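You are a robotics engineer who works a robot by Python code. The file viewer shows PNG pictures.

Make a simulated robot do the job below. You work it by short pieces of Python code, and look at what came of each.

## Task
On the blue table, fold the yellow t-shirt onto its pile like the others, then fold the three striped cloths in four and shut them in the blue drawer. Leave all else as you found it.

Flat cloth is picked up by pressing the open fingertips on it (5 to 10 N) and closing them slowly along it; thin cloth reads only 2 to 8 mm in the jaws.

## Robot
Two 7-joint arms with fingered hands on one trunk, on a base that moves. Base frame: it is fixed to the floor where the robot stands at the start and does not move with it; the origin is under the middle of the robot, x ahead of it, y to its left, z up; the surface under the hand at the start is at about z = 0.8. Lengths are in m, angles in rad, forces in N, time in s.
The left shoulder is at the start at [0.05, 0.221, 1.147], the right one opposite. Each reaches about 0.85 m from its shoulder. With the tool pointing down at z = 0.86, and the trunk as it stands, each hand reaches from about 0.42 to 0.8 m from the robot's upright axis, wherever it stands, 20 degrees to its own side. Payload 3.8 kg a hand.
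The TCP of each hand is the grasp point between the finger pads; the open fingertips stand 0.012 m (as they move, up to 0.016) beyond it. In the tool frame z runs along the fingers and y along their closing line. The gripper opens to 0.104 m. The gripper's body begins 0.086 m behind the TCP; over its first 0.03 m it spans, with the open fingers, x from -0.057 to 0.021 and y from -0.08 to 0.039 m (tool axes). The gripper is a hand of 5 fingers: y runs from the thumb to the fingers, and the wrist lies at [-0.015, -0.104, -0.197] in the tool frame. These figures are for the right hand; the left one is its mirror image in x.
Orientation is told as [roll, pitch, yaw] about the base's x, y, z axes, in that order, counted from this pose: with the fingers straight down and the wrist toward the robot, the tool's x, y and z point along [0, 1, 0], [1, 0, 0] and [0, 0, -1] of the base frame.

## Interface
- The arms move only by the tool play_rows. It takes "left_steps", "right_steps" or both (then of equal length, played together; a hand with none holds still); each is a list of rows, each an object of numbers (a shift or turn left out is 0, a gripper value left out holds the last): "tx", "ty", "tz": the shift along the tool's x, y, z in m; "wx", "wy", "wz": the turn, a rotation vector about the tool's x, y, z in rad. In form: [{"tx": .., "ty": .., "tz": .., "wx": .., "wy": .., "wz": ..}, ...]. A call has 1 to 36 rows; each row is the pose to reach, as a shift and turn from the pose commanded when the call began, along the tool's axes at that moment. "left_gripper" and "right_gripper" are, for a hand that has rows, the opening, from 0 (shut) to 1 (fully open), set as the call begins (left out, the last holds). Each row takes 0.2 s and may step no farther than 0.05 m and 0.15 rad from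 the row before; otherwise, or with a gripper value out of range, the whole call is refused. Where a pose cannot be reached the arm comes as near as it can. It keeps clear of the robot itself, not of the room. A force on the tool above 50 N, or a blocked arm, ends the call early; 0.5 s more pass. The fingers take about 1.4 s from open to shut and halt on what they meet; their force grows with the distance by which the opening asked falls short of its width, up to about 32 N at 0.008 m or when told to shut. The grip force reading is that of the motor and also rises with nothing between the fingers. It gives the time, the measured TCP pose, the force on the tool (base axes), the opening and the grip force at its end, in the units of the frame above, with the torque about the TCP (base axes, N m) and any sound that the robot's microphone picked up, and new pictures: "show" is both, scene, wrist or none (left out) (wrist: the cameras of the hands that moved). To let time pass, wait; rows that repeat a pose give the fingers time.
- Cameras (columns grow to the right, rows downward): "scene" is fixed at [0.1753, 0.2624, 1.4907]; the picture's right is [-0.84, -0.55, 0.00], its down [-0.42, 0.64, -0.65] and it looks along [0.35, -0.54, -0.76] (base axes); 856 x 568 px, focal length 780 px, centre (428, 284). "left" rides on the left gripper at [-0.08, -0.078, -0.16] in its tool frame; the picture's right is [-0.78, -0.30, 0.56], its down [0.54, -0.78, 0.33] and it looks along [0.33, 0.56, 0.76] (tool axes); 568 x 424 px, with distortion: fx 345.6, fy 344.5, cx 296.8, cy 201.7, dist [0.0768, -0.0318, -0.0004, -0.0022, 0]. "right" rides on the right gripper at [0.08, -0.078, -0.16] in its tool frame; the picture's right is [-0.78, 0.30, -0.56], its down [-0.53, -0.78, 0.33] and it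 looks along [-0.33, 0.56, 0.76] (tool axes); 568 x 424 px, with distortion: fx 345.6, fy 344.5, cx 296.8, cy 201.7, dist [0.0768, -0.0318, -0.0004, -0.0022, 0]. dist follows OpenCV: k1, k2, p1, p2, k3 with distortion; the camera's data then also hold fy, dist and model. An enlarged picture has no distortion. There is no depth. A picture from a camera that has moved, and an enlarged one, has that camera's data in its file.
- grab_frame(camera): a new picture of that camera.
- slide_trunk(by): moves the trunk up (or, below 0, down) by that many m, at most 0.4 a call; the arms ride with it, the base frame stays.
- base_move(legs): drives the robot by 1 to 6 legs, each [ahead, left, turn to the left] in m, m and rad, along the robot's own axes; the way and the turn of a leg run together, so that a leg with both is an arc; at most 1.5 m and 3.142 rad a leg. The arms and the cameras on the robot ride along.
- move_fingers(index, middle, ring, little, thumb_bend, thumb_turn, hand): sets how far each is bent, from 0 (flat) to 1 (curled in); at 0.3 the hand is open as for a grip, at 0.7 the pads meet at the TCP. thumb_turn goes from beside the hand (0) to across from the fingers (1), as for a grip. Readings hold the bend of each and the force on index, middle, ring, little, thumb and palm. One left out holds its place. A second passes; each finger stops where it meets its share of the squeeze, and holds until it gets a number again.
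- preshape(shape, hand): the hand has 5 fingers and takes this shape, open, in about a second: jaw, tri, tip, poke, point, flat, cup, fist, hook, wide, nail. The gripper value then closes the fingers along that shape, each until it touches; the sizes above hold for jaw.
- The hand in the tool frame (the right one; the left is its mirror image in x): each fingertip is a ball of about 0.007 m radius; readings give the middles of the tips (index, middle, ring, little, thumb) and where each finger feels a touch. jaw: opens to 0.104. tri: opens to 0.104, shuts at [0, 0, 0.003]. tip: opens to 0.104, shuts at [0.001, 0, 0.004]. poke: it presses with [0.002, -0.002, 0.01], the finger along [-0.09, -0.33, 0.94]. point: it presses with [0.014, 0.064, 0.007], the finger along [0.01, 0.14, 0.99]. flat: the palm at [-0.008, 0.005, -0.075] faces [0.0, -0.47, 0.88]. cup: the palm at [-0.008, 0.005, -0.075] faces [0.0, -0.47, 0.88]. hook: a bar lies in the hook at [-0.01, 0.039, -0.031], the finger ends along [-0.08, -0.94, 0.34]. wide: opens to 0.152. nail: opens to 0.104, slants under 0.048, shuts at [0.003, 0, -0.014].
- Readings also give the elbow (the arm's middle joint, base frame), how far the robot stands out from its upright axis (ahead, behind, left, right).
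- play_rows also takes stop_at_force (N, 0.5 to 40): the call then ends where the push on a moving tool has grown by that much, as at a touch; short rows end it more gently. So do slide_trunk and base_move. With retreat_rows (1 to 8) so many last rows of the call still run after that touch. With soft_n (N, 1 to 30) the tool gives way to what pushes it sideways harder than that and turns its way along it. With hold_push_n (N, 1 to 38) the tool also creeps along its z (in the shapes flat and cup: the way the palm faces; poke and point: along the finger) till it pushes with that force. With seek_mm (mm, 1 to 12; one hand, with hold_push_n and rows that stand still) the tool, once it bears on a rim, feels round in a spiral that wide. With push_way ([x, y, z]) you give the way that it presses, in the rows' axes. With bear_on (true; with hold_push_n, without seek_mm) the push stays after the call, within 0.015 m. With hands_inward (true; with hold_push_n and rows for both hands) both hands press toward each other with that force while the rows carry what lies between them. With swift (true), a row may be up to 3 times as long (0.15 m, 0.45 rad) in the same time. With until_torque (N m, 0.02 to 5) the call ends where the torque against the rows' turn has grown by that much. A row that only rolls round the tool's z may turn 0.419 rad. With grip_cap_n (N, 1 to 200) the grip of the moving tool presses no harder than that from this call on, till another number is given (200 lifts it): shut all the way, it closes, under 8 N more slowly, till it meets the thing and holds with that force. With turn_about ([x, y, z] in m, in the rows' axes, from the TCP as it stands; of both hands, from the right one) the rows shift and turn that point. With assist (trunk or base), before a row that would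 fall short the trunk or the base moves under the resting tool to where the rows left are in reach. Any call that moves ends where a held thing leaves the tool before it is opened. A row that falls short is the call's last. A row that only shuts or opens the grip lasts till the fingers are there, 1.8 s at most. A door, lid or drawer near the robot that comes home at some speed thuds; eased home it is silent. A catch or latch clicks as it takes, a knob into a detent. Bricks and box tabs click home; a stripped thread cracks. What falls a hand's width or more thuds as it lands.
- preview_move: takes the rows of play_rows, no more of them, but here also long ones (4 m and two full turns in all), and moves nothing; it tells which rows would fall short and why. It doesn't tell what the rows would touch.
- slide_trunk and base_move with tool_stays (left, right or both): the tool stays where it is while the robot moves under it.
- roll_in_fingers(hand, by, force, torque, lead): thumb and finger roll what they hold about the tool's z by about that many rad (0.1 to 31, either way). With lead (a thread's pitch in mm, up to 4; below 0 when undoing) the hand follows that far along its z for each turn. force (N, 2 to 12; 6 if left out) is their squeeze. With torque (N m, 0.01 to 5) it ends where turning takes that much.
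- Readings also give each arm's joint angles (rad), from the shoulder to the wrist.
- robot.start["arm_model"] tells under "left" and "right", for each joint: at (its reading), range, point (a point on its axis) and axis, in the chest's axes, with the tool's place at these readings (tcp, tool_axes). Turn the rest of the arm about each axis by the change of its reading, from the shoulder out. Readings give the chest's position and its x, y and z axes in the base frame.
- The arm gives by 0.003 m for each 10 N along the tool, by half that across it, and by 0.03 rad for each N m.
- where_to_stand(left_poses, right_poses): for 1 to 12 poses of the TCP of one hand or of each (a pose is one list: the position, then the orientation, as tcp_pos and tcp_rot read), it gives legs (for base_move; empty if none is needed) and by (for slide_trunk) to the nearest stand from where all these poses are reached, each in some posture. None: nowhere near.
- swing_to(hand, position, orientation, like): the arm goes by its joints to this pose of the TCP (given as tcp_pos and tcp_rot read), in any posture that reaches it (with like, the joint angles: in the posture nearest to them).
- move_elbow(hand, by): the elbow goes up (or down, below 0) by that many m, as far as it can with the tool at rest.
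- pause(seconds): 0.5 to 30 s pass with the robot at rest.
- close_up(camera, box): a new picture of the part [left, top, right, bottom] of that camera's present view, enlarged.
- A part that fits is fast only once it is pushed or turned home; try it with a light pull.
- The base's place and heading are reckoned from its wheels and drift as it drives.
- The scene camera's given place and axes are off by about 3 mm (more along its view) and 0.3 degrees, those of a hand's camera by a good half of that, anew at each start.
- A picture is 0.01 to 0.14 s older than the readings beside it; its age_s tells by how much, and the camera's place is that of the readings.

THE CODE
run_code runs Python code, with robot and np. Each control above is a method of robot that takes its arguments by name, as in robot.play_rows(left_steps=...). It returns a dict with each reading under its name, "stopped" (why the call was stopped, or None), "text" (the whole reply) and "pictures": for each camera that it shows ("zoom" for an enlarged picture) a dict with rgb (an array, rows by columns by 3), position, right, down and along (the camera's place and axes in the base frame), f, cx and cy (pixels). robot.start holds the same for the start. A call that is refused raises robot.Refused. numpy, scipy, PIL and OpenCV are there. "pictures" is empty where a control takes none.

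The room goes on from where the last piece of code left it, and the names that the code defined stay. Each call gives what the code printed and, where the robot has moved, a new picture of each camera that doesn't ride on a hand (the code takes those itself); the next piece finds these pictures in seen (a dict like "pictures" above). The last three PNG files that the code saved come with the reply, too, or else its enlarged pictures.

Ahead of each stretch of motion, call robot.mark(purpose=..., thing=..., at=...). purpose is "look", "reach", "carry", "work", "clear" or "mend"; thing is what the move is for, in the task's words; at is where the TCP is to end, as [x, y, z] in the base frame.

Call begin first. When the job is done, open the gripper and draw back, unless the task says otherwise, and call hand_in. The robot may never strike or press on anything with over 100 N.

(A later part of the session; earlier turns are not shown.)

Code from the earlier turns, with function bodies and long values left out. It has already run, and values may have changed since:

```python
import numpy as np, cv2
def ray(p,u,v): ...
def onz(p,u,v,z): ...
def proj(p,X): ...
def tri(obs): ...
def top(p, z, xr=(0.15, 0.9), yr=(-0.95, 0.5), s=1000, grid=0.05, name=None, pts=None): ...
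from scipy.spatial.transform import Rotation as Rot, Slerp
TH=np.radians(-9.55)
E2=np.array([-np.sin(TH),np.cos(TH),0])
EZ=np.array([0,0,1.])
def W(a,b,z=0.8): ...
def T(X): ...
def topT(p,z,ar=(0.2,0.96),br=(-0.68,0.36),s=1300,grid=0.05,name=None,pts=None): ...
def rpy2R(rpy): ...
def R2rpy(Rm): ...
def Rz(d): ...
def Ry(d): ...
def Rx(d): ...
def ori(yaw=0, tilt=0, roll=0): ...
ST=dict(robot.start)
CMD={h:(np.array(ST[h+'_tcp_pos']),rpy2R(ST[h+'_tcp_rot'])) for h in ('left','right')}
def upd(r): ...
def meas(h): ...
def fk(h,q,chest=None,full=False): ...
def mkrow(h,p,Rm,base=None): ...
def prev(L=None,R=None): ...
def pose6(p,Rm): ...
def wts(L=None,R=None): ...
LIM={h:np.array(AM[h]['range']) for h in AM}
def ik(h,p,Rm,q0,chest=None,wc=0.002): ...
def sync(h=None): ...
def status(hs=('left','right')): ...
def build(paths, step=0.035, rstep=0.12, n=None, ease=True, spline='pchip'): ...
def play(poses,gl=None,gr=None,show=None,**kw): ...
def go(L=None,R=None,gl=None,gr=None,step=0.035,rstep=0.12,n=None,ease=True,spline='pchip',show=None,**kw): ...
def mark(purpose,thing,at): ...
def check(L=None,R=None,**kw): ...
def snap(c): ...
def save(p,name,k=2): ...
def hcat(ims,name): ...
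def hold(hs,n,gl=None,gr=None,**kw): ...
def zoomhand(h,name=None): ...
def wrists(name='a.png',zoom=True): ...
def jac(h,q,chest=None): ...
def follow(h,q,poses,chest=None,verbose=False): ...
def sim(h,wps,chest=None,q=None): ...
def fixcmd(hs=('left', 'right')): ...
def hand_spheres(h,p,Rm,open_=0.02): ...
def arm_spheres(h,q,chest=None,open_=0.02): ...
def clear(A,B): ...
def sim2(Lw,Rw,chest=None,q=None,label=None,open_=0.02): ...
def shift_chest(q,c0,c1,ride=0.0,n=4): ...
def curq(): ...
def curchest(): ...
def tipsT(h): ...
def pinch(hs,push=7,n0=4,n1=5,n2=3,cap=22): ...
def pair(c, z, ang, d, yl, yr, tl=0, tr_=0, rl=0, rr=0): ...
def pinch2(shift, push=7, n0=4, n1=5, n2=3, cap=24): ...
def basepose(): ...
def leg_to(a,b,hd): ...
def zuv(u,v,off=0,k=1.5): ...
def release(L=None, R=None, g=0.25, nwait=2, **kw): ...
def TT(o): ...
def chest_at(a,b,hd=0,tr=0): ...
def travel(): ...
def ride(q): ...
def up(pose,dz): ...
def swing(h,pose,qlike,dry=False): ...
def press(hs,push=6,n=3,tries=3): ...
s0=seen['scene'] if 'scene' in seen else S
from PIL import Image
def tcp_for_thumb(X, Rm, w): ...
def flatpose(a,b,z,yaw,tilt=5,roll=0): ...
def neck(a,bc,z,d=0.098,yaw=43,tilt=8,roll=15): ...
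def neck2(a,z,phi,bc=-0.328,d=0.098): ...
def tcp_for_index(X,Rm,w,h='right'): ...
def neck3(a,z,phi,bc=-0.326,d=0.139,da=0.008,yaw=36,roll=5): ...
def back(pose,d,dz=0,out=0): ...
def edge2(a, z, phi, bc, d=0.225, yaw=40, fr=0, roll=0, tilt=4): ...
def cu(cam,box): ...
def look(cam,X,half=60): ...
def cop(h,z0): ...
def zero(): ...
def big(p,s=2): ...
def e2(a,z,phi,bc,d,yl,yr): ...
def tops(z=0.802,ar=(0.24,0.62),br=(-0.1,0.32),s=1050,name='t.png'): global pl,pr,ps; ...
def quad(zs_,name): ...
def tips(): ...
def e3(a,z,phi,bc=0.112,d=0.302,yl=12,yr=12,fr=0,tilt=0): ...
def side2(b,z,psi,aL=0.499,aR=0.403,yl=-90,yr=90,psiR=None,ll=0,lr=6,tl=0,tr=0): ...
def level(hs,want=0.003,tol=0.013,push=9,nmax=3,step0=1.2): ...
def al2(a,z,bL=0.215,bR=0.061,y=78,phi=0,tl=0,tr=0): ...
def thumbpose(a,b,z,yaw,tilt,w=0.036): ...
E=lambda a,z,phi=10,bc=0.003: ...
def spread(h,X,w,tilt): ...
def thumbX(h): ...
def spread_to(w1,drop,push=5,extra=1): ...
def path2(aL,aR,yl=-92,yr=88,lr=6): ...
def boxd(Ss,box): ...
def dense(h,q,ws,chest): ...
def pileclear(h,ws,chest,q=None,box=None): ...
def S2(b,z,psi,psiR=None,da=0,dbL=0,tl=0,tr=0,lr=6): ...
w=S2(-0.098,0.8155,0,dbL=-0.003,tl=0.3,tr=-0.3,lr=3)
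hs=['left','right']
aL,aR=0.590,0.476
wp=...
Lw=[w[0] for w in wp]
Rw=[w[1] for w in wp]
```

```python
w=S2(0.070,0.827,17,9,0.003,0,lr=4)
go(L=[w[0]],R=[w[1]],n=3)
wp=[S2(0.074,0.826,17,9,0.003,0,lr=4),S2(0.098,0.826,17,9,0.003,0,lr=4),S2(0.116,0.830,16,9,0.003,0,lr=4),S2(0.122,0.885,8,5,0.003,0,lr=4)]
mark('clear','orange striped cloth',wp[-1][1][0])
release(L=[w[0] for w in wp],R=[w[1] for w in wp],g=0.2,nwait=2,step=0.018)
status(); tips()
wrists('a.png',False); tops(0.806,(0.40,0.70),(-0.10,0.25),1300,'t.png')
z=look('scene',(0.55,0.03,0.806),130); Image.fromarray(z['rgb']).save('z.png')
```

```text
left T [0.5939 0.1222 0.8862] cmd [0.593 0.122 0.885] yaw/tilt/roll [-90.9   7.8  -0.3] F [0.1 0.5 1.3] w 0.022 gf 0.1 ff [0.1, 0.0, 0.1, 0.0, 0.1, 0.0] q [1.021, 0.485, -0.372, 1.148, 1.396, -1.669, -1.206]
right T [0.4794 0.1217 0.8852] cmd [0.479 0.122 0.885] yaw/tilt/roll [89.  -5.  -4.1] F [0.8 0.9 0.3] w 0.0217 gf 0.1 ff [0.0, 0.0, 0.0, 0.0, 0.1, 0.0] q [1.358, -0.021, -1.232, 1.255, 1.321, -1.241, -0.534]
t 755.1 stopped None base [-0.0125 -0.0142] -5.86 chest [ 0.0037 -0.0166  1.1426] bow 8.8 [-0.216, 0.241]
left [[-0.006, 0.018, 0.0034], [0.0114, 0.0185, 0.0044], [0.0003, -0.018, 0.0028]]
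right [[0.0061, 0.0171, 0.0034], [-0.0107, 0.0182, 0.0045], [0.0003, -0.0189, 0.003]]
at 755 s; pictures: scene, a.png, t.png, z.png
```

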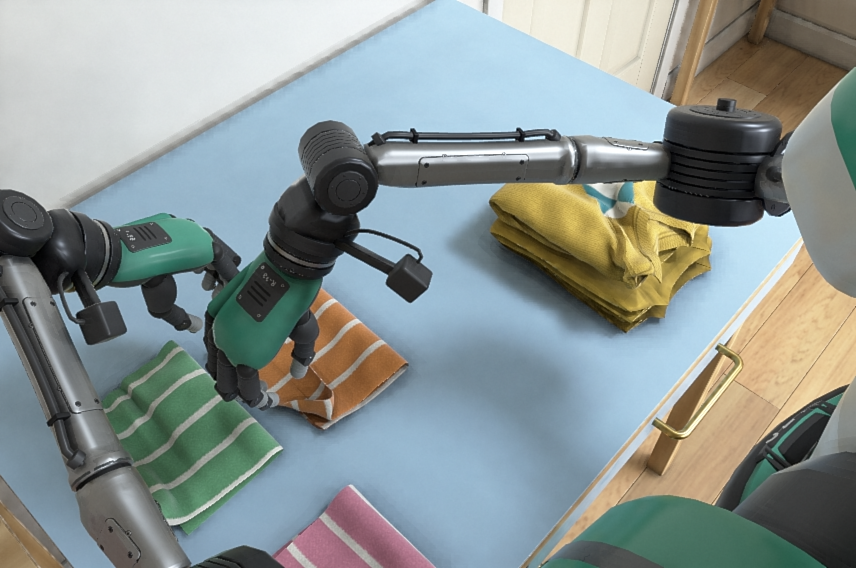

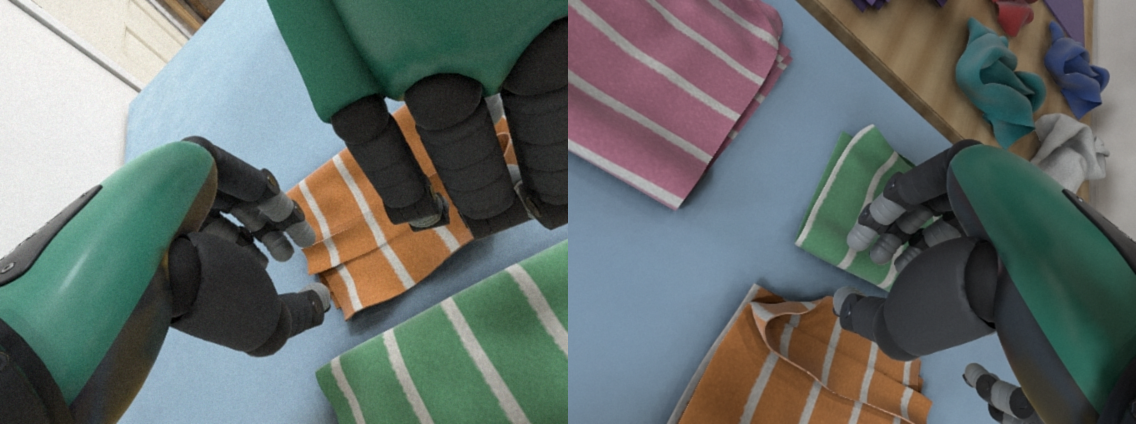

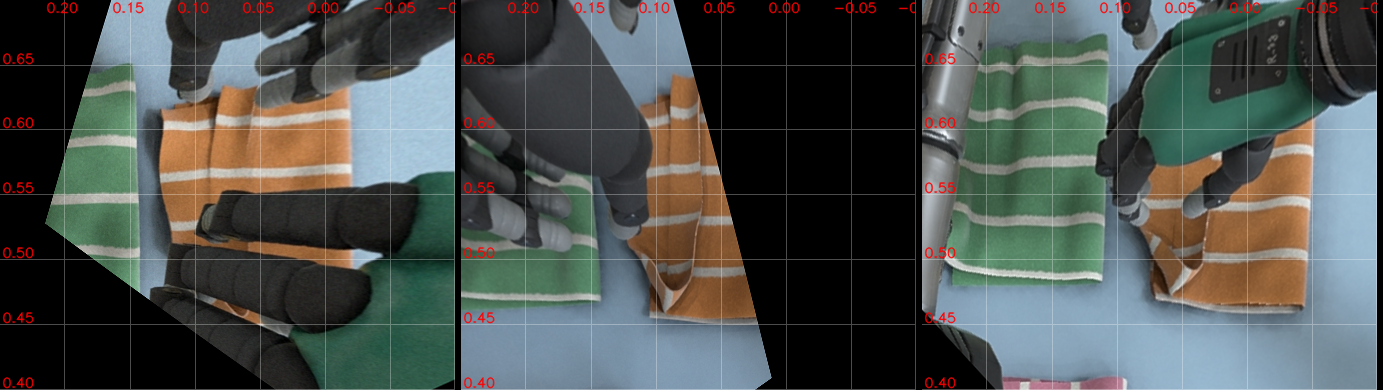

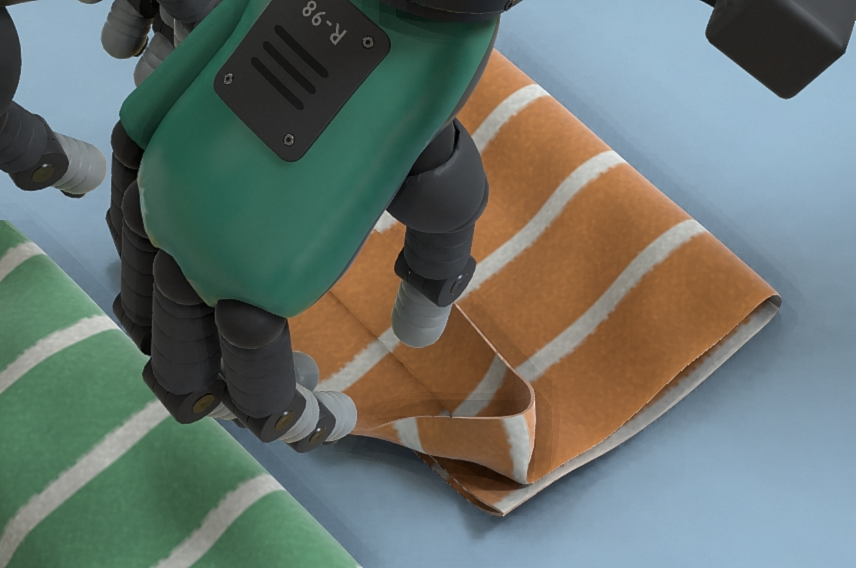

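```python
zs=[look('left',(0.59,0.07,0.81),80),look('right',(0.50,0.08,0.81),80),look('right',(0.59,0.07,0.81),70),look('scene',(0.50,0.04,0.81),60)]
quad(zs,'q.png')
```

```text
at 755 s; pictures: q.png
```

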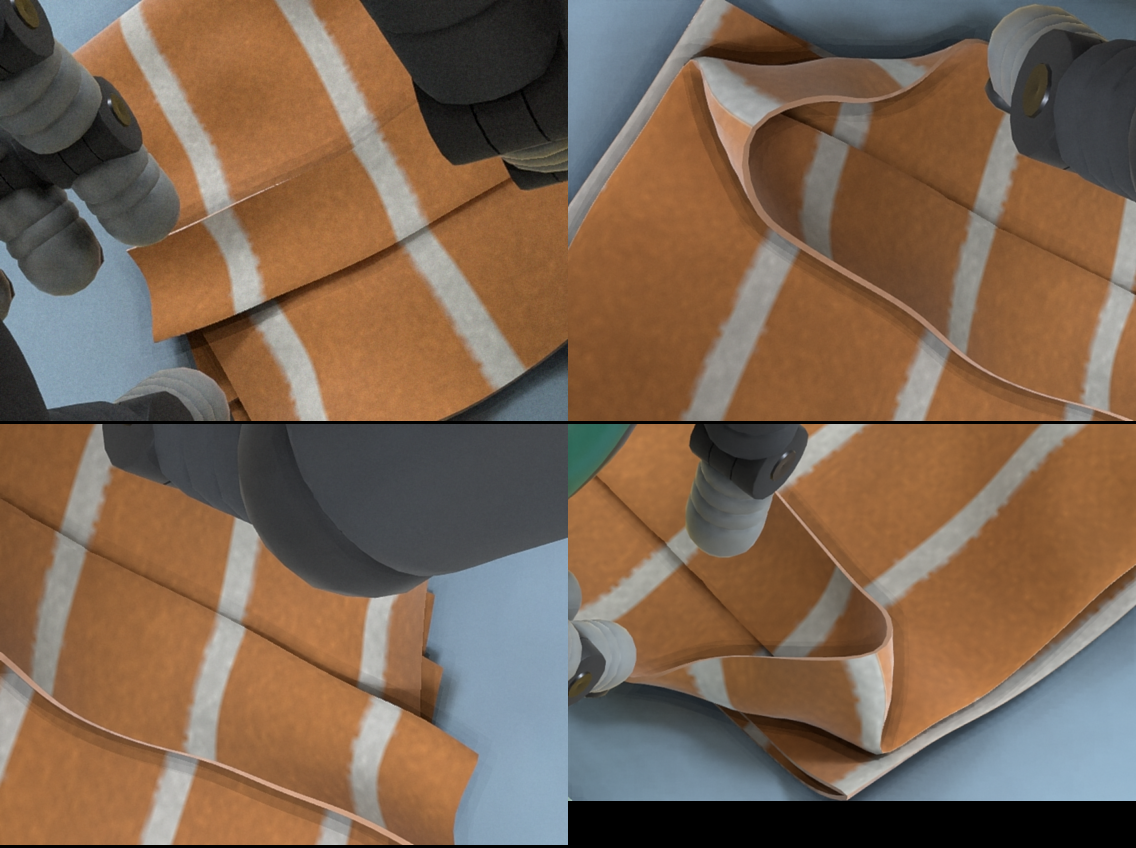

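```python
print(LIM['right'].round(2).tolist()); print(LIM['left'].round(2).tolist()); print(ST['stands out'])
print(list(robot.start['pictures'].keys()))
import glob,os
print(sorted(glob.glob('*.png'))[:100])
pics=[k for k,v in globals().items() if isinstance(v,dict) and 'rgb' in v]; print(pics)
ims=[robot.start['pictures'][c]['rgb'] for c in ('left','right') if c in robot.start['pictures']]
if ims: Image.fromarray(np.hstack(ims)).save('a.png')
Image.fromarray(robot.start['pictures']['scene']['rgb']).save('s0.png')
```

```text
[[-1.15, 2.97], [-0.4, 2.57], [-2.57, 2.57], [0.03, 2.51], [-2.86, 2.86], [-2.01, 2.01], [-3.0, 3.0]]
[[-1.15, 2.97], [-0.4, 2.57], [-2.57, 2.57], [0.03, 2.51], [-2.86, 2.86], [-2.01, 2.01], [-3.0, 3.0]]
[0.65, 0.37, 0.42, 0.36]
['scene', 'right', 'left']
['a.png', 'b.png', 'bl.png', 'br.png', 'c.png', 'c_g1.png', 'c_g2.png', 'c_g3.png', 'c_g4.png', 'c_o1.png', 'c_o2.png', 'c_p1.png', 'c_p2.png', 'c_p3.png', 'c_p4.png', 'c_p5.png', 'left0.png', 'm1.png', 'm2.png', 'm3.png', 'q.png', 'right0.png', 's.png', 's0.png', 's_now1.png', 'scene0.png', 't.png', 't_f1.png', 't_f5.png', 't_g1.png', 't_g10.png', 't_g11.png', 't_g12.png', 't_g13.png', 't_g14.png', 't_g15.png', 't_g16.png', 't_g17.png', 't_g18.png', 't_g19.png', 't_g2.png', 't_g3.png', 't_g4.png', 't_g5.png', 't_g6.png', 't_g7.png', 't_g8.png', 't_g9.png', 't_go.png', 't_l.png', 't_o1.png', 't_o2.png', 't_o3.png', 't_o4.png', 't_o5.png', 't_o6.png', 't_p1.png', 't_p10.png', 't_p11.png', 't_p12.png', 't_p13.png', 't_p2.png', 't_p3.png', 't_p4.png', 't_p5.png', 't_p6.png', 't_p7.png', 't_p8.png', 't_p9.png', 't_pink.png', 't_r.png', 't_s.png', 'w0.png', 'w_f1.png', 'w_f2.png', 'w_f4.png', 'w_g1.png', 'w_g10.png', 'w_g11.png', 'w_g12.png', 'w_g13.png', 'w_g14.png', 'w_g15.png', 'w_g16.png', 'w_g17.png',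 'w_g18.png', 'w_g19.png', 'w_g2.png', 'w_g20.png', 'w_g21.png', 'w_g22.png', 'w_g23.png', 'w_g24.png', 'w_g25.png', 'w_g26.png', 'w_g27.png', 'w_g3.png', 'w_g4.png', 'w_g5.png', 'w_g6.png']
['L', 'R', 'zp', 'z', 'ps', 'l', 's', 'pl', 'b_', 'b2', 'zl', 'zr', 'sz', 'zg', 'zo', 'cl', 'szz', 'pr', 'zq', 's0', 'z2', 'zz', 'pr2', 'a3', 'a4', 'al', 'ar', 'b1', 'b3', 'z3', 'p_', 'pp', 'pl0', 'pr0', 'pl1', 'pr1', 'zcl', 'zcr', 'zcs', 'zar', 'zal', 'z1', 'z4', 'pk', 'gl_', 'gr_']
at 755 s; pictures: a.png, s0.png
```

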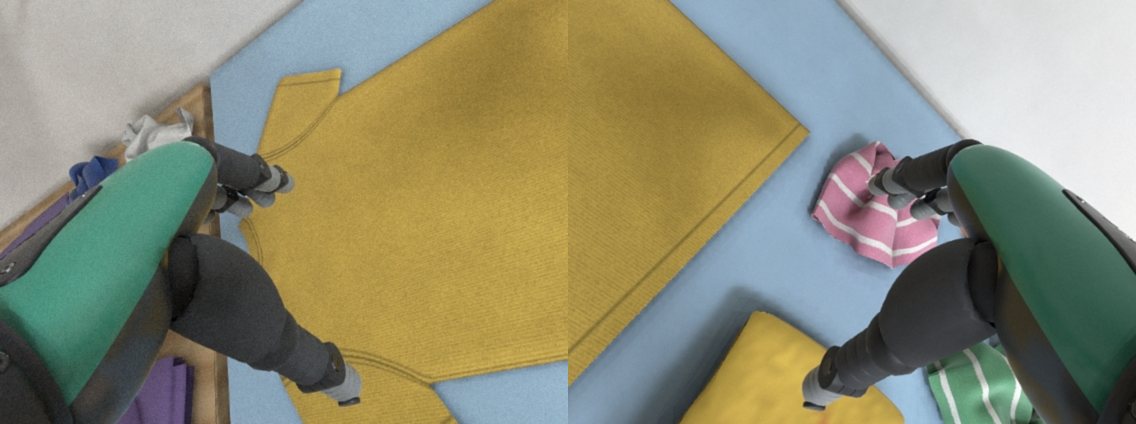

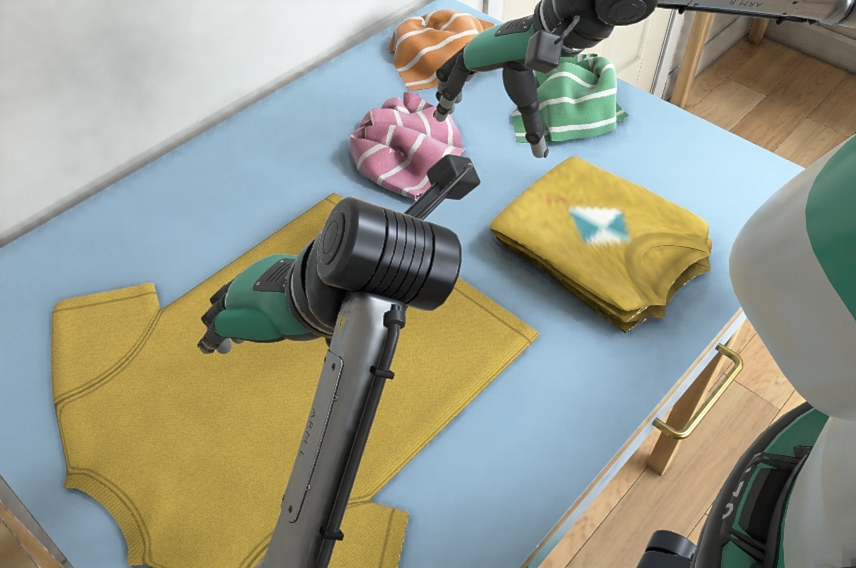

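```python
cands=[]
for k in pics:
    p=globals()[k]
    if 'position' not in p: continue
    H,Wd=p['rgb'].shape[:2]
    for X in ((0.22,0.45,0.78),(0.1,0.4,0.6),(0.0,0.5,0.0),(0.24,-0.1,0.72)):
        Xb=W(*X); d=Xb-np.array(p['position'])
        if d@np.array(p['along'])<0.05: continue
        u,v=proj(p,Xb)
        if 0<u<Wd and 0<v<H: cands.append((k,X,int(u),int(v)))
print(cands)
print(sorted(glob.glob('*.png'),key=os.path.getmtime)[-60:])
```

```text
[('ps', (0.24, -0.1, 0.72), 600, 496), ('s', (0.24, -0.1, 0.72), 600, 496), ('s0', (0.24, -0.1, 0.72), 600, 496)]
['w_g9.png', 'w_g10.png', 'c_g3.png', 'w_g11.png', 'w_g12.png', 't_g6.png', 'w_g13.png', 't_g7.png', 'w_g14.png', 't_g8.png', 'c_g4.png', 't_g9.png', 't_g10.png', 't_g11.png', 'w_g15.png', 'w_g16.png', 't_g12.png', 'w_g17.png', 't_g13.png', 'w_g18.png', 'w_g19.png', 'w_g20.png', 'w_g21.png', 't_g14.png', 'w_g22.png', 't_g15.png', 'w_g23.png', 't_g16.png', 'w_g24.png', 't_g17.png', 'w_g25.png', 'w_g26.png', 't_g18.png', 'w_g27.png', 't_g19.png', 'w_o1.png', 't_o1.png', 'w_o2.png', 'w_o3.png', 't_o2.png', 'w_o4.png', 'w_o5.png', 'c_o1.png', 't_o3.png', 'w_o6.png', 'w_o7.png', 'w_o8.png', 'w_o9.png', 't_o4.png', 'w_o10.png', 't_o5.png', 'c_o2.png', 'w_o11.png', 't_o6.png', 's.png', 't.png', 'z.png', 'q.png', 'a.png', 's0.png']
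at 755 s; pictures: none, as the robot has not moved
```

```python
from scipy.optimize import least_squares
def ikbest(h,pose,chest,q0s=None,wm=0.02):
    mid=LIM[h].mean(1); half=(LIM[h][:,1]-LIM[h][:,0])/2
    q0s=q0s or [np.array([0.9,0.5,-0.8,1.7,0.7,-1.3,0.0])]
    best=None
    for q0 in q0s:
        def f(q):
            p,Rm=fk(h,q,chest); return np.r_[(p-pose[0])*10,Rot.from_matrix(Rm@pose[1].T).as_rotvec()*2,wm*((q-mid)/half)**3]
        r=least_squares(f,q0,bounds=(LIM[h][:,0]+1e-3,LIM[h][:,1]-1e-3),max_nfev=40)
        q=r.x; p,Rm,pts=fk(h,q,chest,True); e=np.linalg.norm(p-pose[0])+0.2*Rot.from_matrix(Rm@pose[1].T).magnitude()
        m=np.minimum(q-LIM[h][:,0],LIM[h][:,1]-q); m[3]=min(m[3],q[3]-0.3)
        sc=m.min()-e*100
        if best is None or sc>best[0]: best=(sc,q,e,m.min(),int(m.argmin())+1,T(pts[3]))
    return best
def show(h,pose,ch,lab):
    b=ikbest(h,pose,ch); return f"{lab}: e{b[2]:.3f} m{b[3]:.2f}j{b[4]} ez{b[5][2]:.2f}"
import time; t0=time.time()
for h,yaw in (('right',-90),('right',90),('left',-90)):
    for st in ((-0.03,0.27,-20),(-0.03,0.27,-45),(-0.06,0.27,-30)):
        for tr in (-0.1,):
            ch=chest_at(*st,tr)
            print(h,yaw,st,tr,' | '.join(show(h,(W(*X),ori(yaw)),ch,l) for l,X in (('or',(0.54,0.005,0.815)),('gr',(0.56,0.165,0.815)),('pk',(0.335,0.14,0.815)),('d1',(0.1,-0.15,0.70)),('d3',(0.1,-0.45,0.70)))))
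print(time.time()-t0)
```

```text
right -90 (-0.03, 0.27, -20) -0.1 or: e0.009 m0.00j2 ez0.88 | gr: e0.009 m0.00j2 ez1.02 | pk: e0.080 m0.00j2 ez0.77 | d1: e0.069 m0.00j4 ez1.01 | d3: e0.000 m0.62j6 ez0.86
right -90 (-0.03, 0.27, -45) -0.1 or: e0.061 m0.00j2 ez1.02 | gr: e0.152 m0.00j2 ez1.02 | pk: e0.000 m0.00j2 ez1.10 | d1: e0.000 m0.06j4 ez0.90 | d3: e0.000 m0.61j6 ez0.88
right -90 (-0.06, 0.27, -30) -0.1 or: e0.007 m0.00j2 ez1.02 | gr: e0.088 m0.00j2 ez1.02 | pk: e0.093 m0.00j2 ez0.77 | d1: e0.012 m0.00j4 ez0.97 | d3: e0.000 m0.72j6 ez0.94
right 90 (-0.03, 0.27, -20) -0.1 or: e0.000 m0.45j6 ez0.99 | gr: e0.000 m0.38j2 ez0.99 | pk: e0.000 m0.47j4 ez0.93 | d1: e0.000 m0.35j4 ez0.93 | d3: e0.000 m0.09j6 ez0.97
right 90 (-0.03, 0.27, -45) -0.1 or: e0.071 m0.00j4 ez1.02 | gr: e0.094 m0.00j2 ez1.02 | pk: e0.000 m0.49j2 ez0.97 | d1: e0.000 m0.56j6 ez0.96 | d3: e0.041 m-0.11j4 ez0.98
right 90 (-0.06, 0.27, -30) -0.1 or: e0.039 m-0.11j4 ez1.02 | gr: e0.046 m-0.00j4 ez1.02 | pk: e0.000 m0.72j6 ez0.96 | d1: e0.000 m0.50j4 ez0.98 | d3: e0.017 m-0.11j4 ez0.97
left -90 (-0.03, 0.27, -20) -0.1 or: e0.000 m0.68j2 ez0.97 | gr: e0.000 m0.75j6 ez0.94 | pk: e0.000 m0.19j4 ez0.90 | d1: e0.002 m0.00j2 ez0.86 | d3: e0.304 m0.00j2 ez0.87
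left -90 (-0.03, 0.27, -45) -0.1 or: e0.000 m0.77j6 ez0.93 | gr: e0.000 m0.57j4 ez0.98 | pk: e0.046 m0.00j4 ez1.03 | d1: e0.000 m0.46j2 ez0.88 | d3: e0.148 m0.00j2 ez0.94
left -90 (-0.06, 0.27, -30) -0.1 or: e0.000 m0.81j6 ez0.95 | gr: e0.000 m0.69j6 ez0.93 | pk: e0.000 m0.12j4 ez0.89 | d1: e0.000 m0.23j2 ez0.88 | d3: e0.234 m0.00j2 ez0.91
2.080294609069824
at 755 s; pictures: none, as the robot has not moved
```

```python
print(np.degrees(TH))
ims=[]
for k in pics:
    p=globals()[k]; im=cv2.resize(p['rgb'],(240,170),interpolation=cv2.INTER_AREA).copy(); cv2.putText(im,k,(4,18),0,0.6,(255,0,0),2); ims.append(im)
while len(ims)%7: ims.append(np.zeros_like(ims[0]))
Image.fromarray(np.vstack([np.hstack(ims[i:i+7]) for i in range(0,len(ims),7)])).save('q.png')
fs=[f for f in sorted(glob.glob('*.png'),key=os.path.getmtime) if f.startswith('w') or f.startswith('s') or f.startswith('m') or f.startswith('b')]
print(len(fs))
ims=[]
for f in fs:
    im=np.array(Image.open(f).convert('RGB'))
    if im.shape[1]==1136: im=im[:424]
    im=cv2.resize(im,(300,120),interpolation=cv2.INTER_AREA).copy(); cv2.putText(im,f[:-4],(4,14),0,0.5,(255,0,0),1); ims.append(im)
while len(ims)%6: ims.append(np.zeros_like(ims[0]))
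Image.fromarray(np.vstack([np.hstack(ims[i:i+6]) for i in range(0,len(ims),6)])).save('z.png')
```

```text
-9.55
83
at 755 s; pictures: q.png, z.png
```

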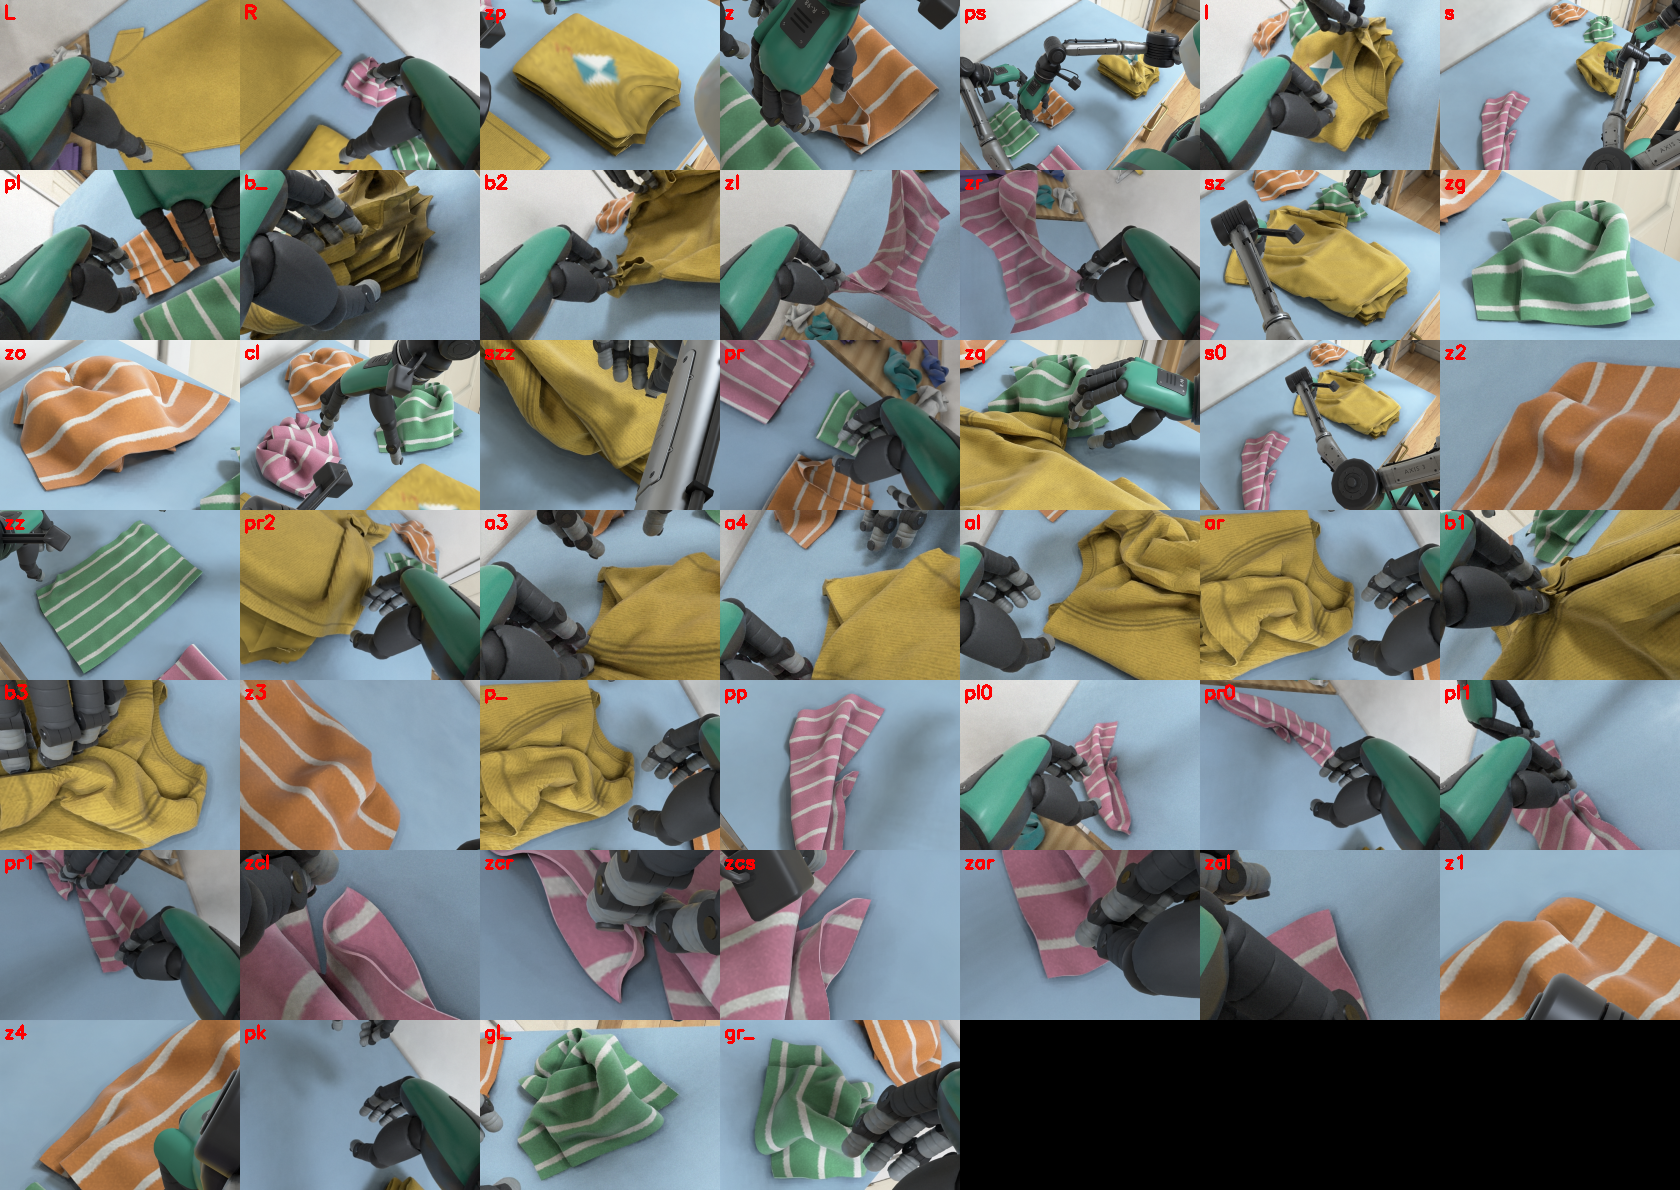

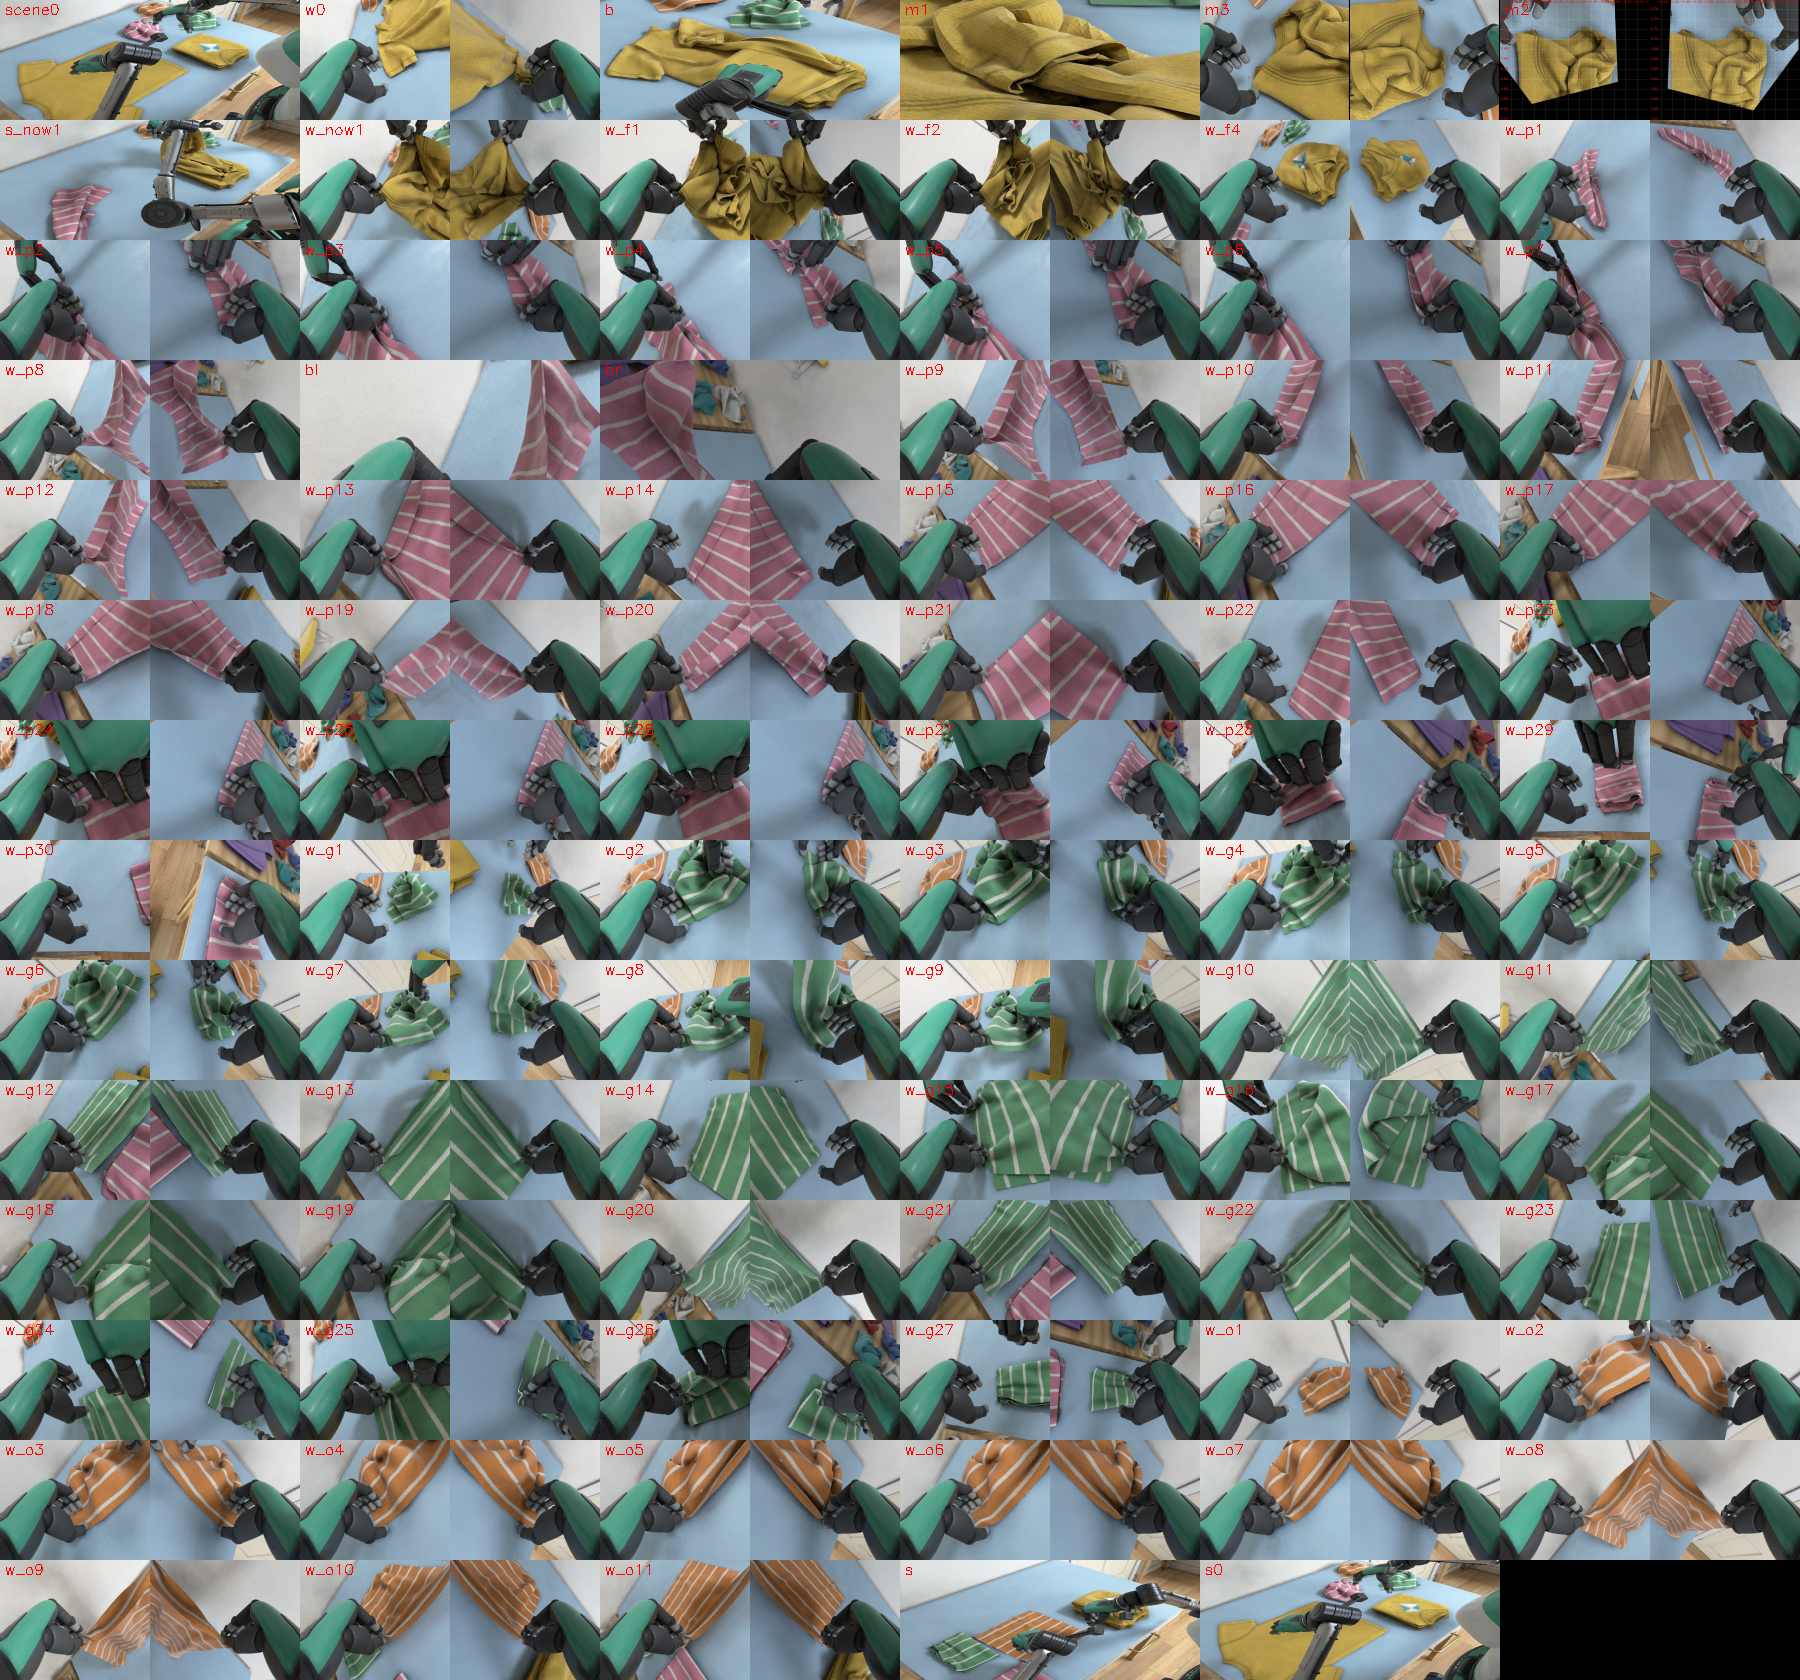

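```python
a_=np.array(Image.open('w_p11.png').convert('RGB'))[:424]; b__=np.array(Image.open('w_p30.png').convert('RGB'))[:424]
Image.fromarray(np.vstack([a_,b__])).save('q.png')
Image.fromarray(np.vstack([np.array(Image.open('s_now1.png').convert('RGB')),s0['rgb']])).save('z.png')
```

```text
at 755 s; pictures: q.png, z.png
```

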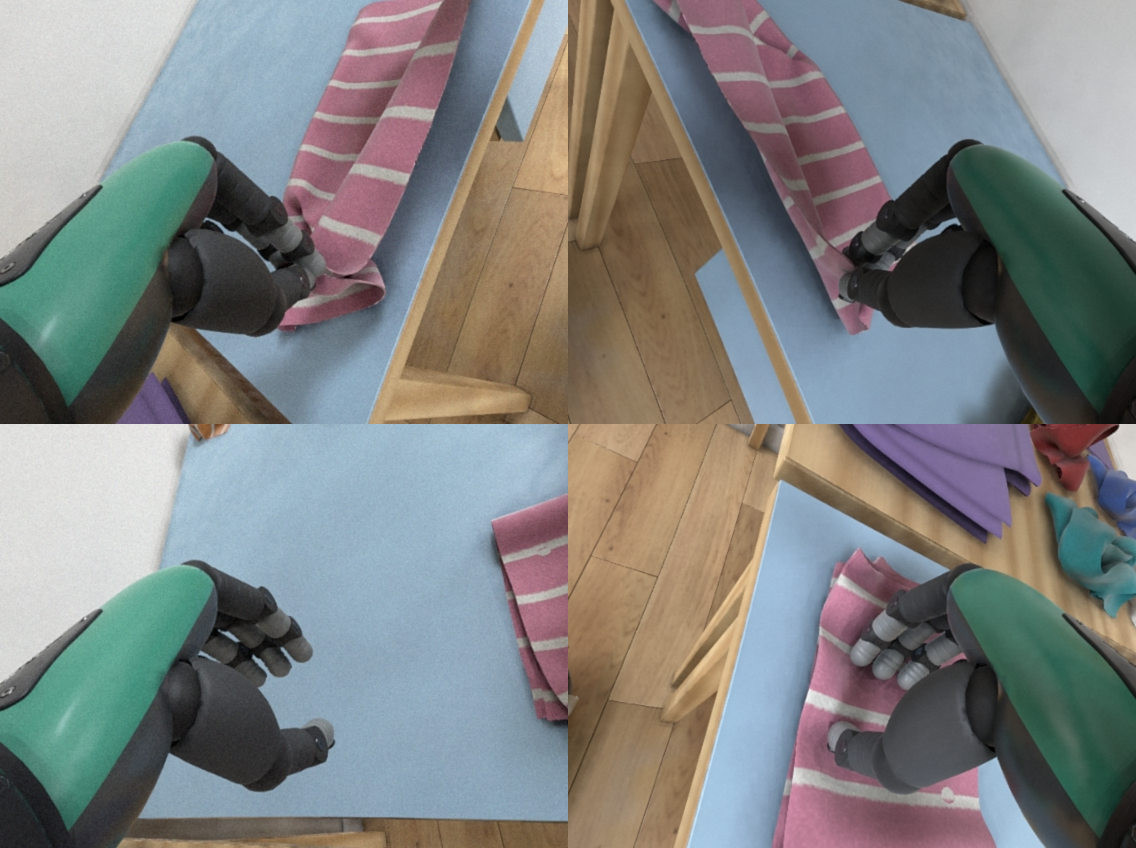

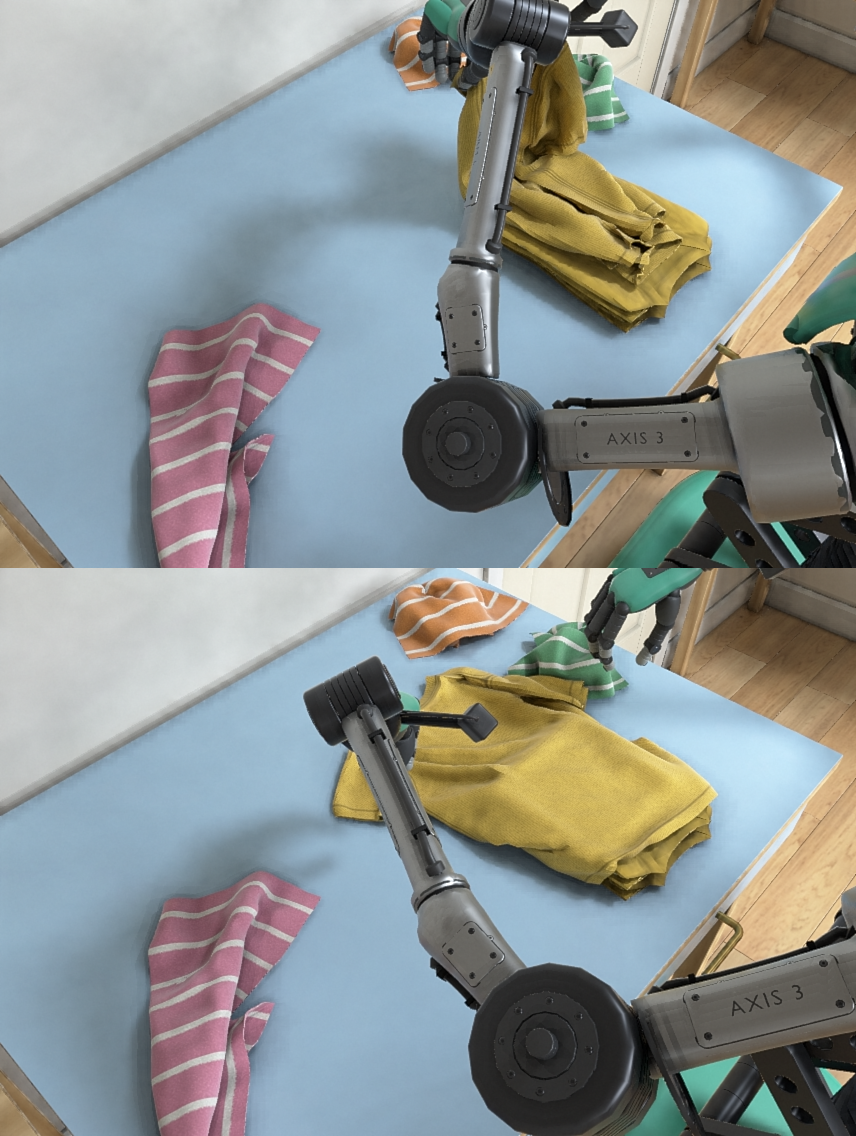

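```python
tasks=[('or',(W(0.54,0.005,0.812),ori(90))),('gr',(W(0.56,0.165,0.812),ori(88))),('pk',(W(0.335,0.14,0.812),ori(92))),
       ('d1',(W(0.11,-0.15,0.70),ori(92))),('d3',(W(0.12,-0.41,0.70),ori(92))),('hc',(W(0.206,-0.23,0.726),ori(2,45))),('ho',(W(-0.04,-0.24,0.726),ori(2,45)))]
res=[]
for hd in (-5,-12,-20,-28):
    c_,s_=np.cos(np.radians(hd)),abs(np.sin(np.radians(hd)))
    a0=0.225-0.23*c_-0.25*s_; b0=0.06+0.2*s_+0.1*c_+0.02
    for tr in (-0.08,-0.14,-0.2):
        ch=chest_at(a0,b0,hd,tr)
        print(round(a0,3),round(b0,3),hd,tr,' | '.join(show('right',p,ch,l) for l,p in tasks))
```

```text
-0.026 0.197 -5 -0.08 or: e0.000 m0.62j6 ez0.99 | gr: e0.000 m0.73j6 ez0.98 | pk: e0.000 m0.29j4 ez0.92 | d1: e0.000 m0.15j4 ez1.14 | d3: e0.000 m0.53j7 ez1.07 | hc: e0.000 m0.30j1 ez0.91 | ho: e0.033 m0.00j3 ez1.06
-0.026 0.197 -5 -0.14 or: e0.000 m0.56j6 ez0.94 | gr: e0.000 m0.59j6 ez0.92 | pk: e0.000 m0.20j4 ez0.88 | d1: e0.001 m0.00j4 ez1.09 | d3: e0.000 m0.38j6 ez1.02 | hc: e0.000 m0.18j4 ez0.85 | ho: e0.037 m0.00j6 ez1.06
-0.026 0.197 -5 -0.2 or: e0.000 m0.39j6 ez0.88 | gr: e0.000 m0.60j6 ez0.90 | pk: e0.000 m0.18j4 ez0.87 | d1: e0.024 m0.00j4 ez0.84 | d3: e0.000 m0.00j6 ez0.90 | hc: e0.000 m0.05j4 ez0.73 | ho: e0.000 m0.10j2 ez0.74
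-0.052 0.219 -12 -0.08 or: e0.000 m0.53j6 ez1.00 | gr: e0.000 m0.45j2 ez1.00 | pk: e0.000 m0.49j4 ez0.93 | d1: e0.000 m0.27j4 ez0.93 | d3: e0.000 m0.47j6 ez1.05 | hc: e0.000 m0.30j1 ez0.92 | ho: e0.000 m0.06j6 ez1.07
-0.052 0.219 -12 -0.14 or: e0.000 m0.49j6 ez0.96 | gr: e0.000 m0.54j2 ez0.96 | pk: e0.000 m0.40j4 ez0.91 | d1: e0.000 m0.11j4 ez0.88 | d3: e0.000 m0.11j6 ez0.93 | hc: e0.000 m0.20j4 ez0.84 | ho: e0.000 m0.18j2 ez0.80
-0.052 0.219 -12 -0.2 or: e0.000 m0.43j6 ez0.91 | gr: e0.000 m0.57j6 ez0.92 | pk: e0.000 m0.37j4 ez0.88 | d1: e0.000 m0.02j4 ez0.83 | d3: e0.000 m0.00j6 ez0.89 | hc: e0.000 m0.04j4 ez0.71 | ho: e0.000 m0.20j2 ez0.73
-0.077 0.242 -20 -0.08 or: e0.019 m-0.11j4 ez1.03 | gr: e0.028 m-0.11j4 ez1.03 | pk: e0.000 m0.72j4 ez0.97 | d1: e0.000 m0.44j4 ez0.98 | d3: e0.000 m0.22j6 ez0.98 | hc: e0.000 m0.42j1 ez0.93 | ho: e0.000 m0.36j2 ez0.84
-0.077 0.242 -20 -0.14 or: e0.000 m0.08j4 ez0.98 | gr: e0.008 m-0.10j4 ez1.00 | pk: e0.000 m0.63j4 ez0.94 | d1: e0.000 m0.28j4 ez0.90 | d3: e0.000 m0.36j6 ez1.01 | hc: e0.000 m0.26j4 ez0.83 | ho: e0.000 m0.33j2 ez0.79
-0.077 0.242 -20 -0.2 or: e0.000 m0.32j6 ez0.94 | gr: e0.000 m0.12j4 ez0.95 | pk: e0.000 m0.59j4 ez0.90 | d1: e0.000 m0.17j4 ez0.95 | d3: e0.000 m0.20j6 ez0.95 | hc: e0.000 m0.09j4 ez0.69 | ho: e0.000 m0.33j2 ez0.72
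-0.095 0.262 -28 -0.08 or: e0.071 m-0.11j4 ez1.04 | gr: e0.076 m-0.05j4 ez1.03 | pk: e0.000 m0.71j2 ez0.98 | d1: e0.000 m0.62j6 ez0.98 | d3: e0.003 m-0.09j4 ez0.98 | hc: e0.000 m0.60j4 ez1.00 | ho: e0.000 m0.51j2 ez0.82
-0.095 0.262 -28 -0.14 or: e0.050 m-0.11j4 ez1.00 | gr: e0.057 m-0.03j4 ez1.00 | pk: e0.000 m0.67j6 ez0.94 | d1: e0.000 m0.46j4 ez0.95 | d3: e0.000 m0.14j6 ez0.95 | hc: e0.000 m0.37j4 ez0.76 | ho: e0.000 m0.45j4 ez0.78
-0.095 0.262 -28 -0.2 or: e0.037 m-0.11j4 ez0.96 | gr: e0.046 m-0.01j4 ez0.96 | pk: e0.000 m0.61j6 ez0.91 | d1: e0.000 m0.34j4 ez0.91 | d3: e0.000 m0.21j6 ez0.96 | hc: e0.000 m0.18j4 ez0.82 | ho: e0.000 m0.33j4 ez0.70
at 755 s; pictures: none, as the robot has not moved
```

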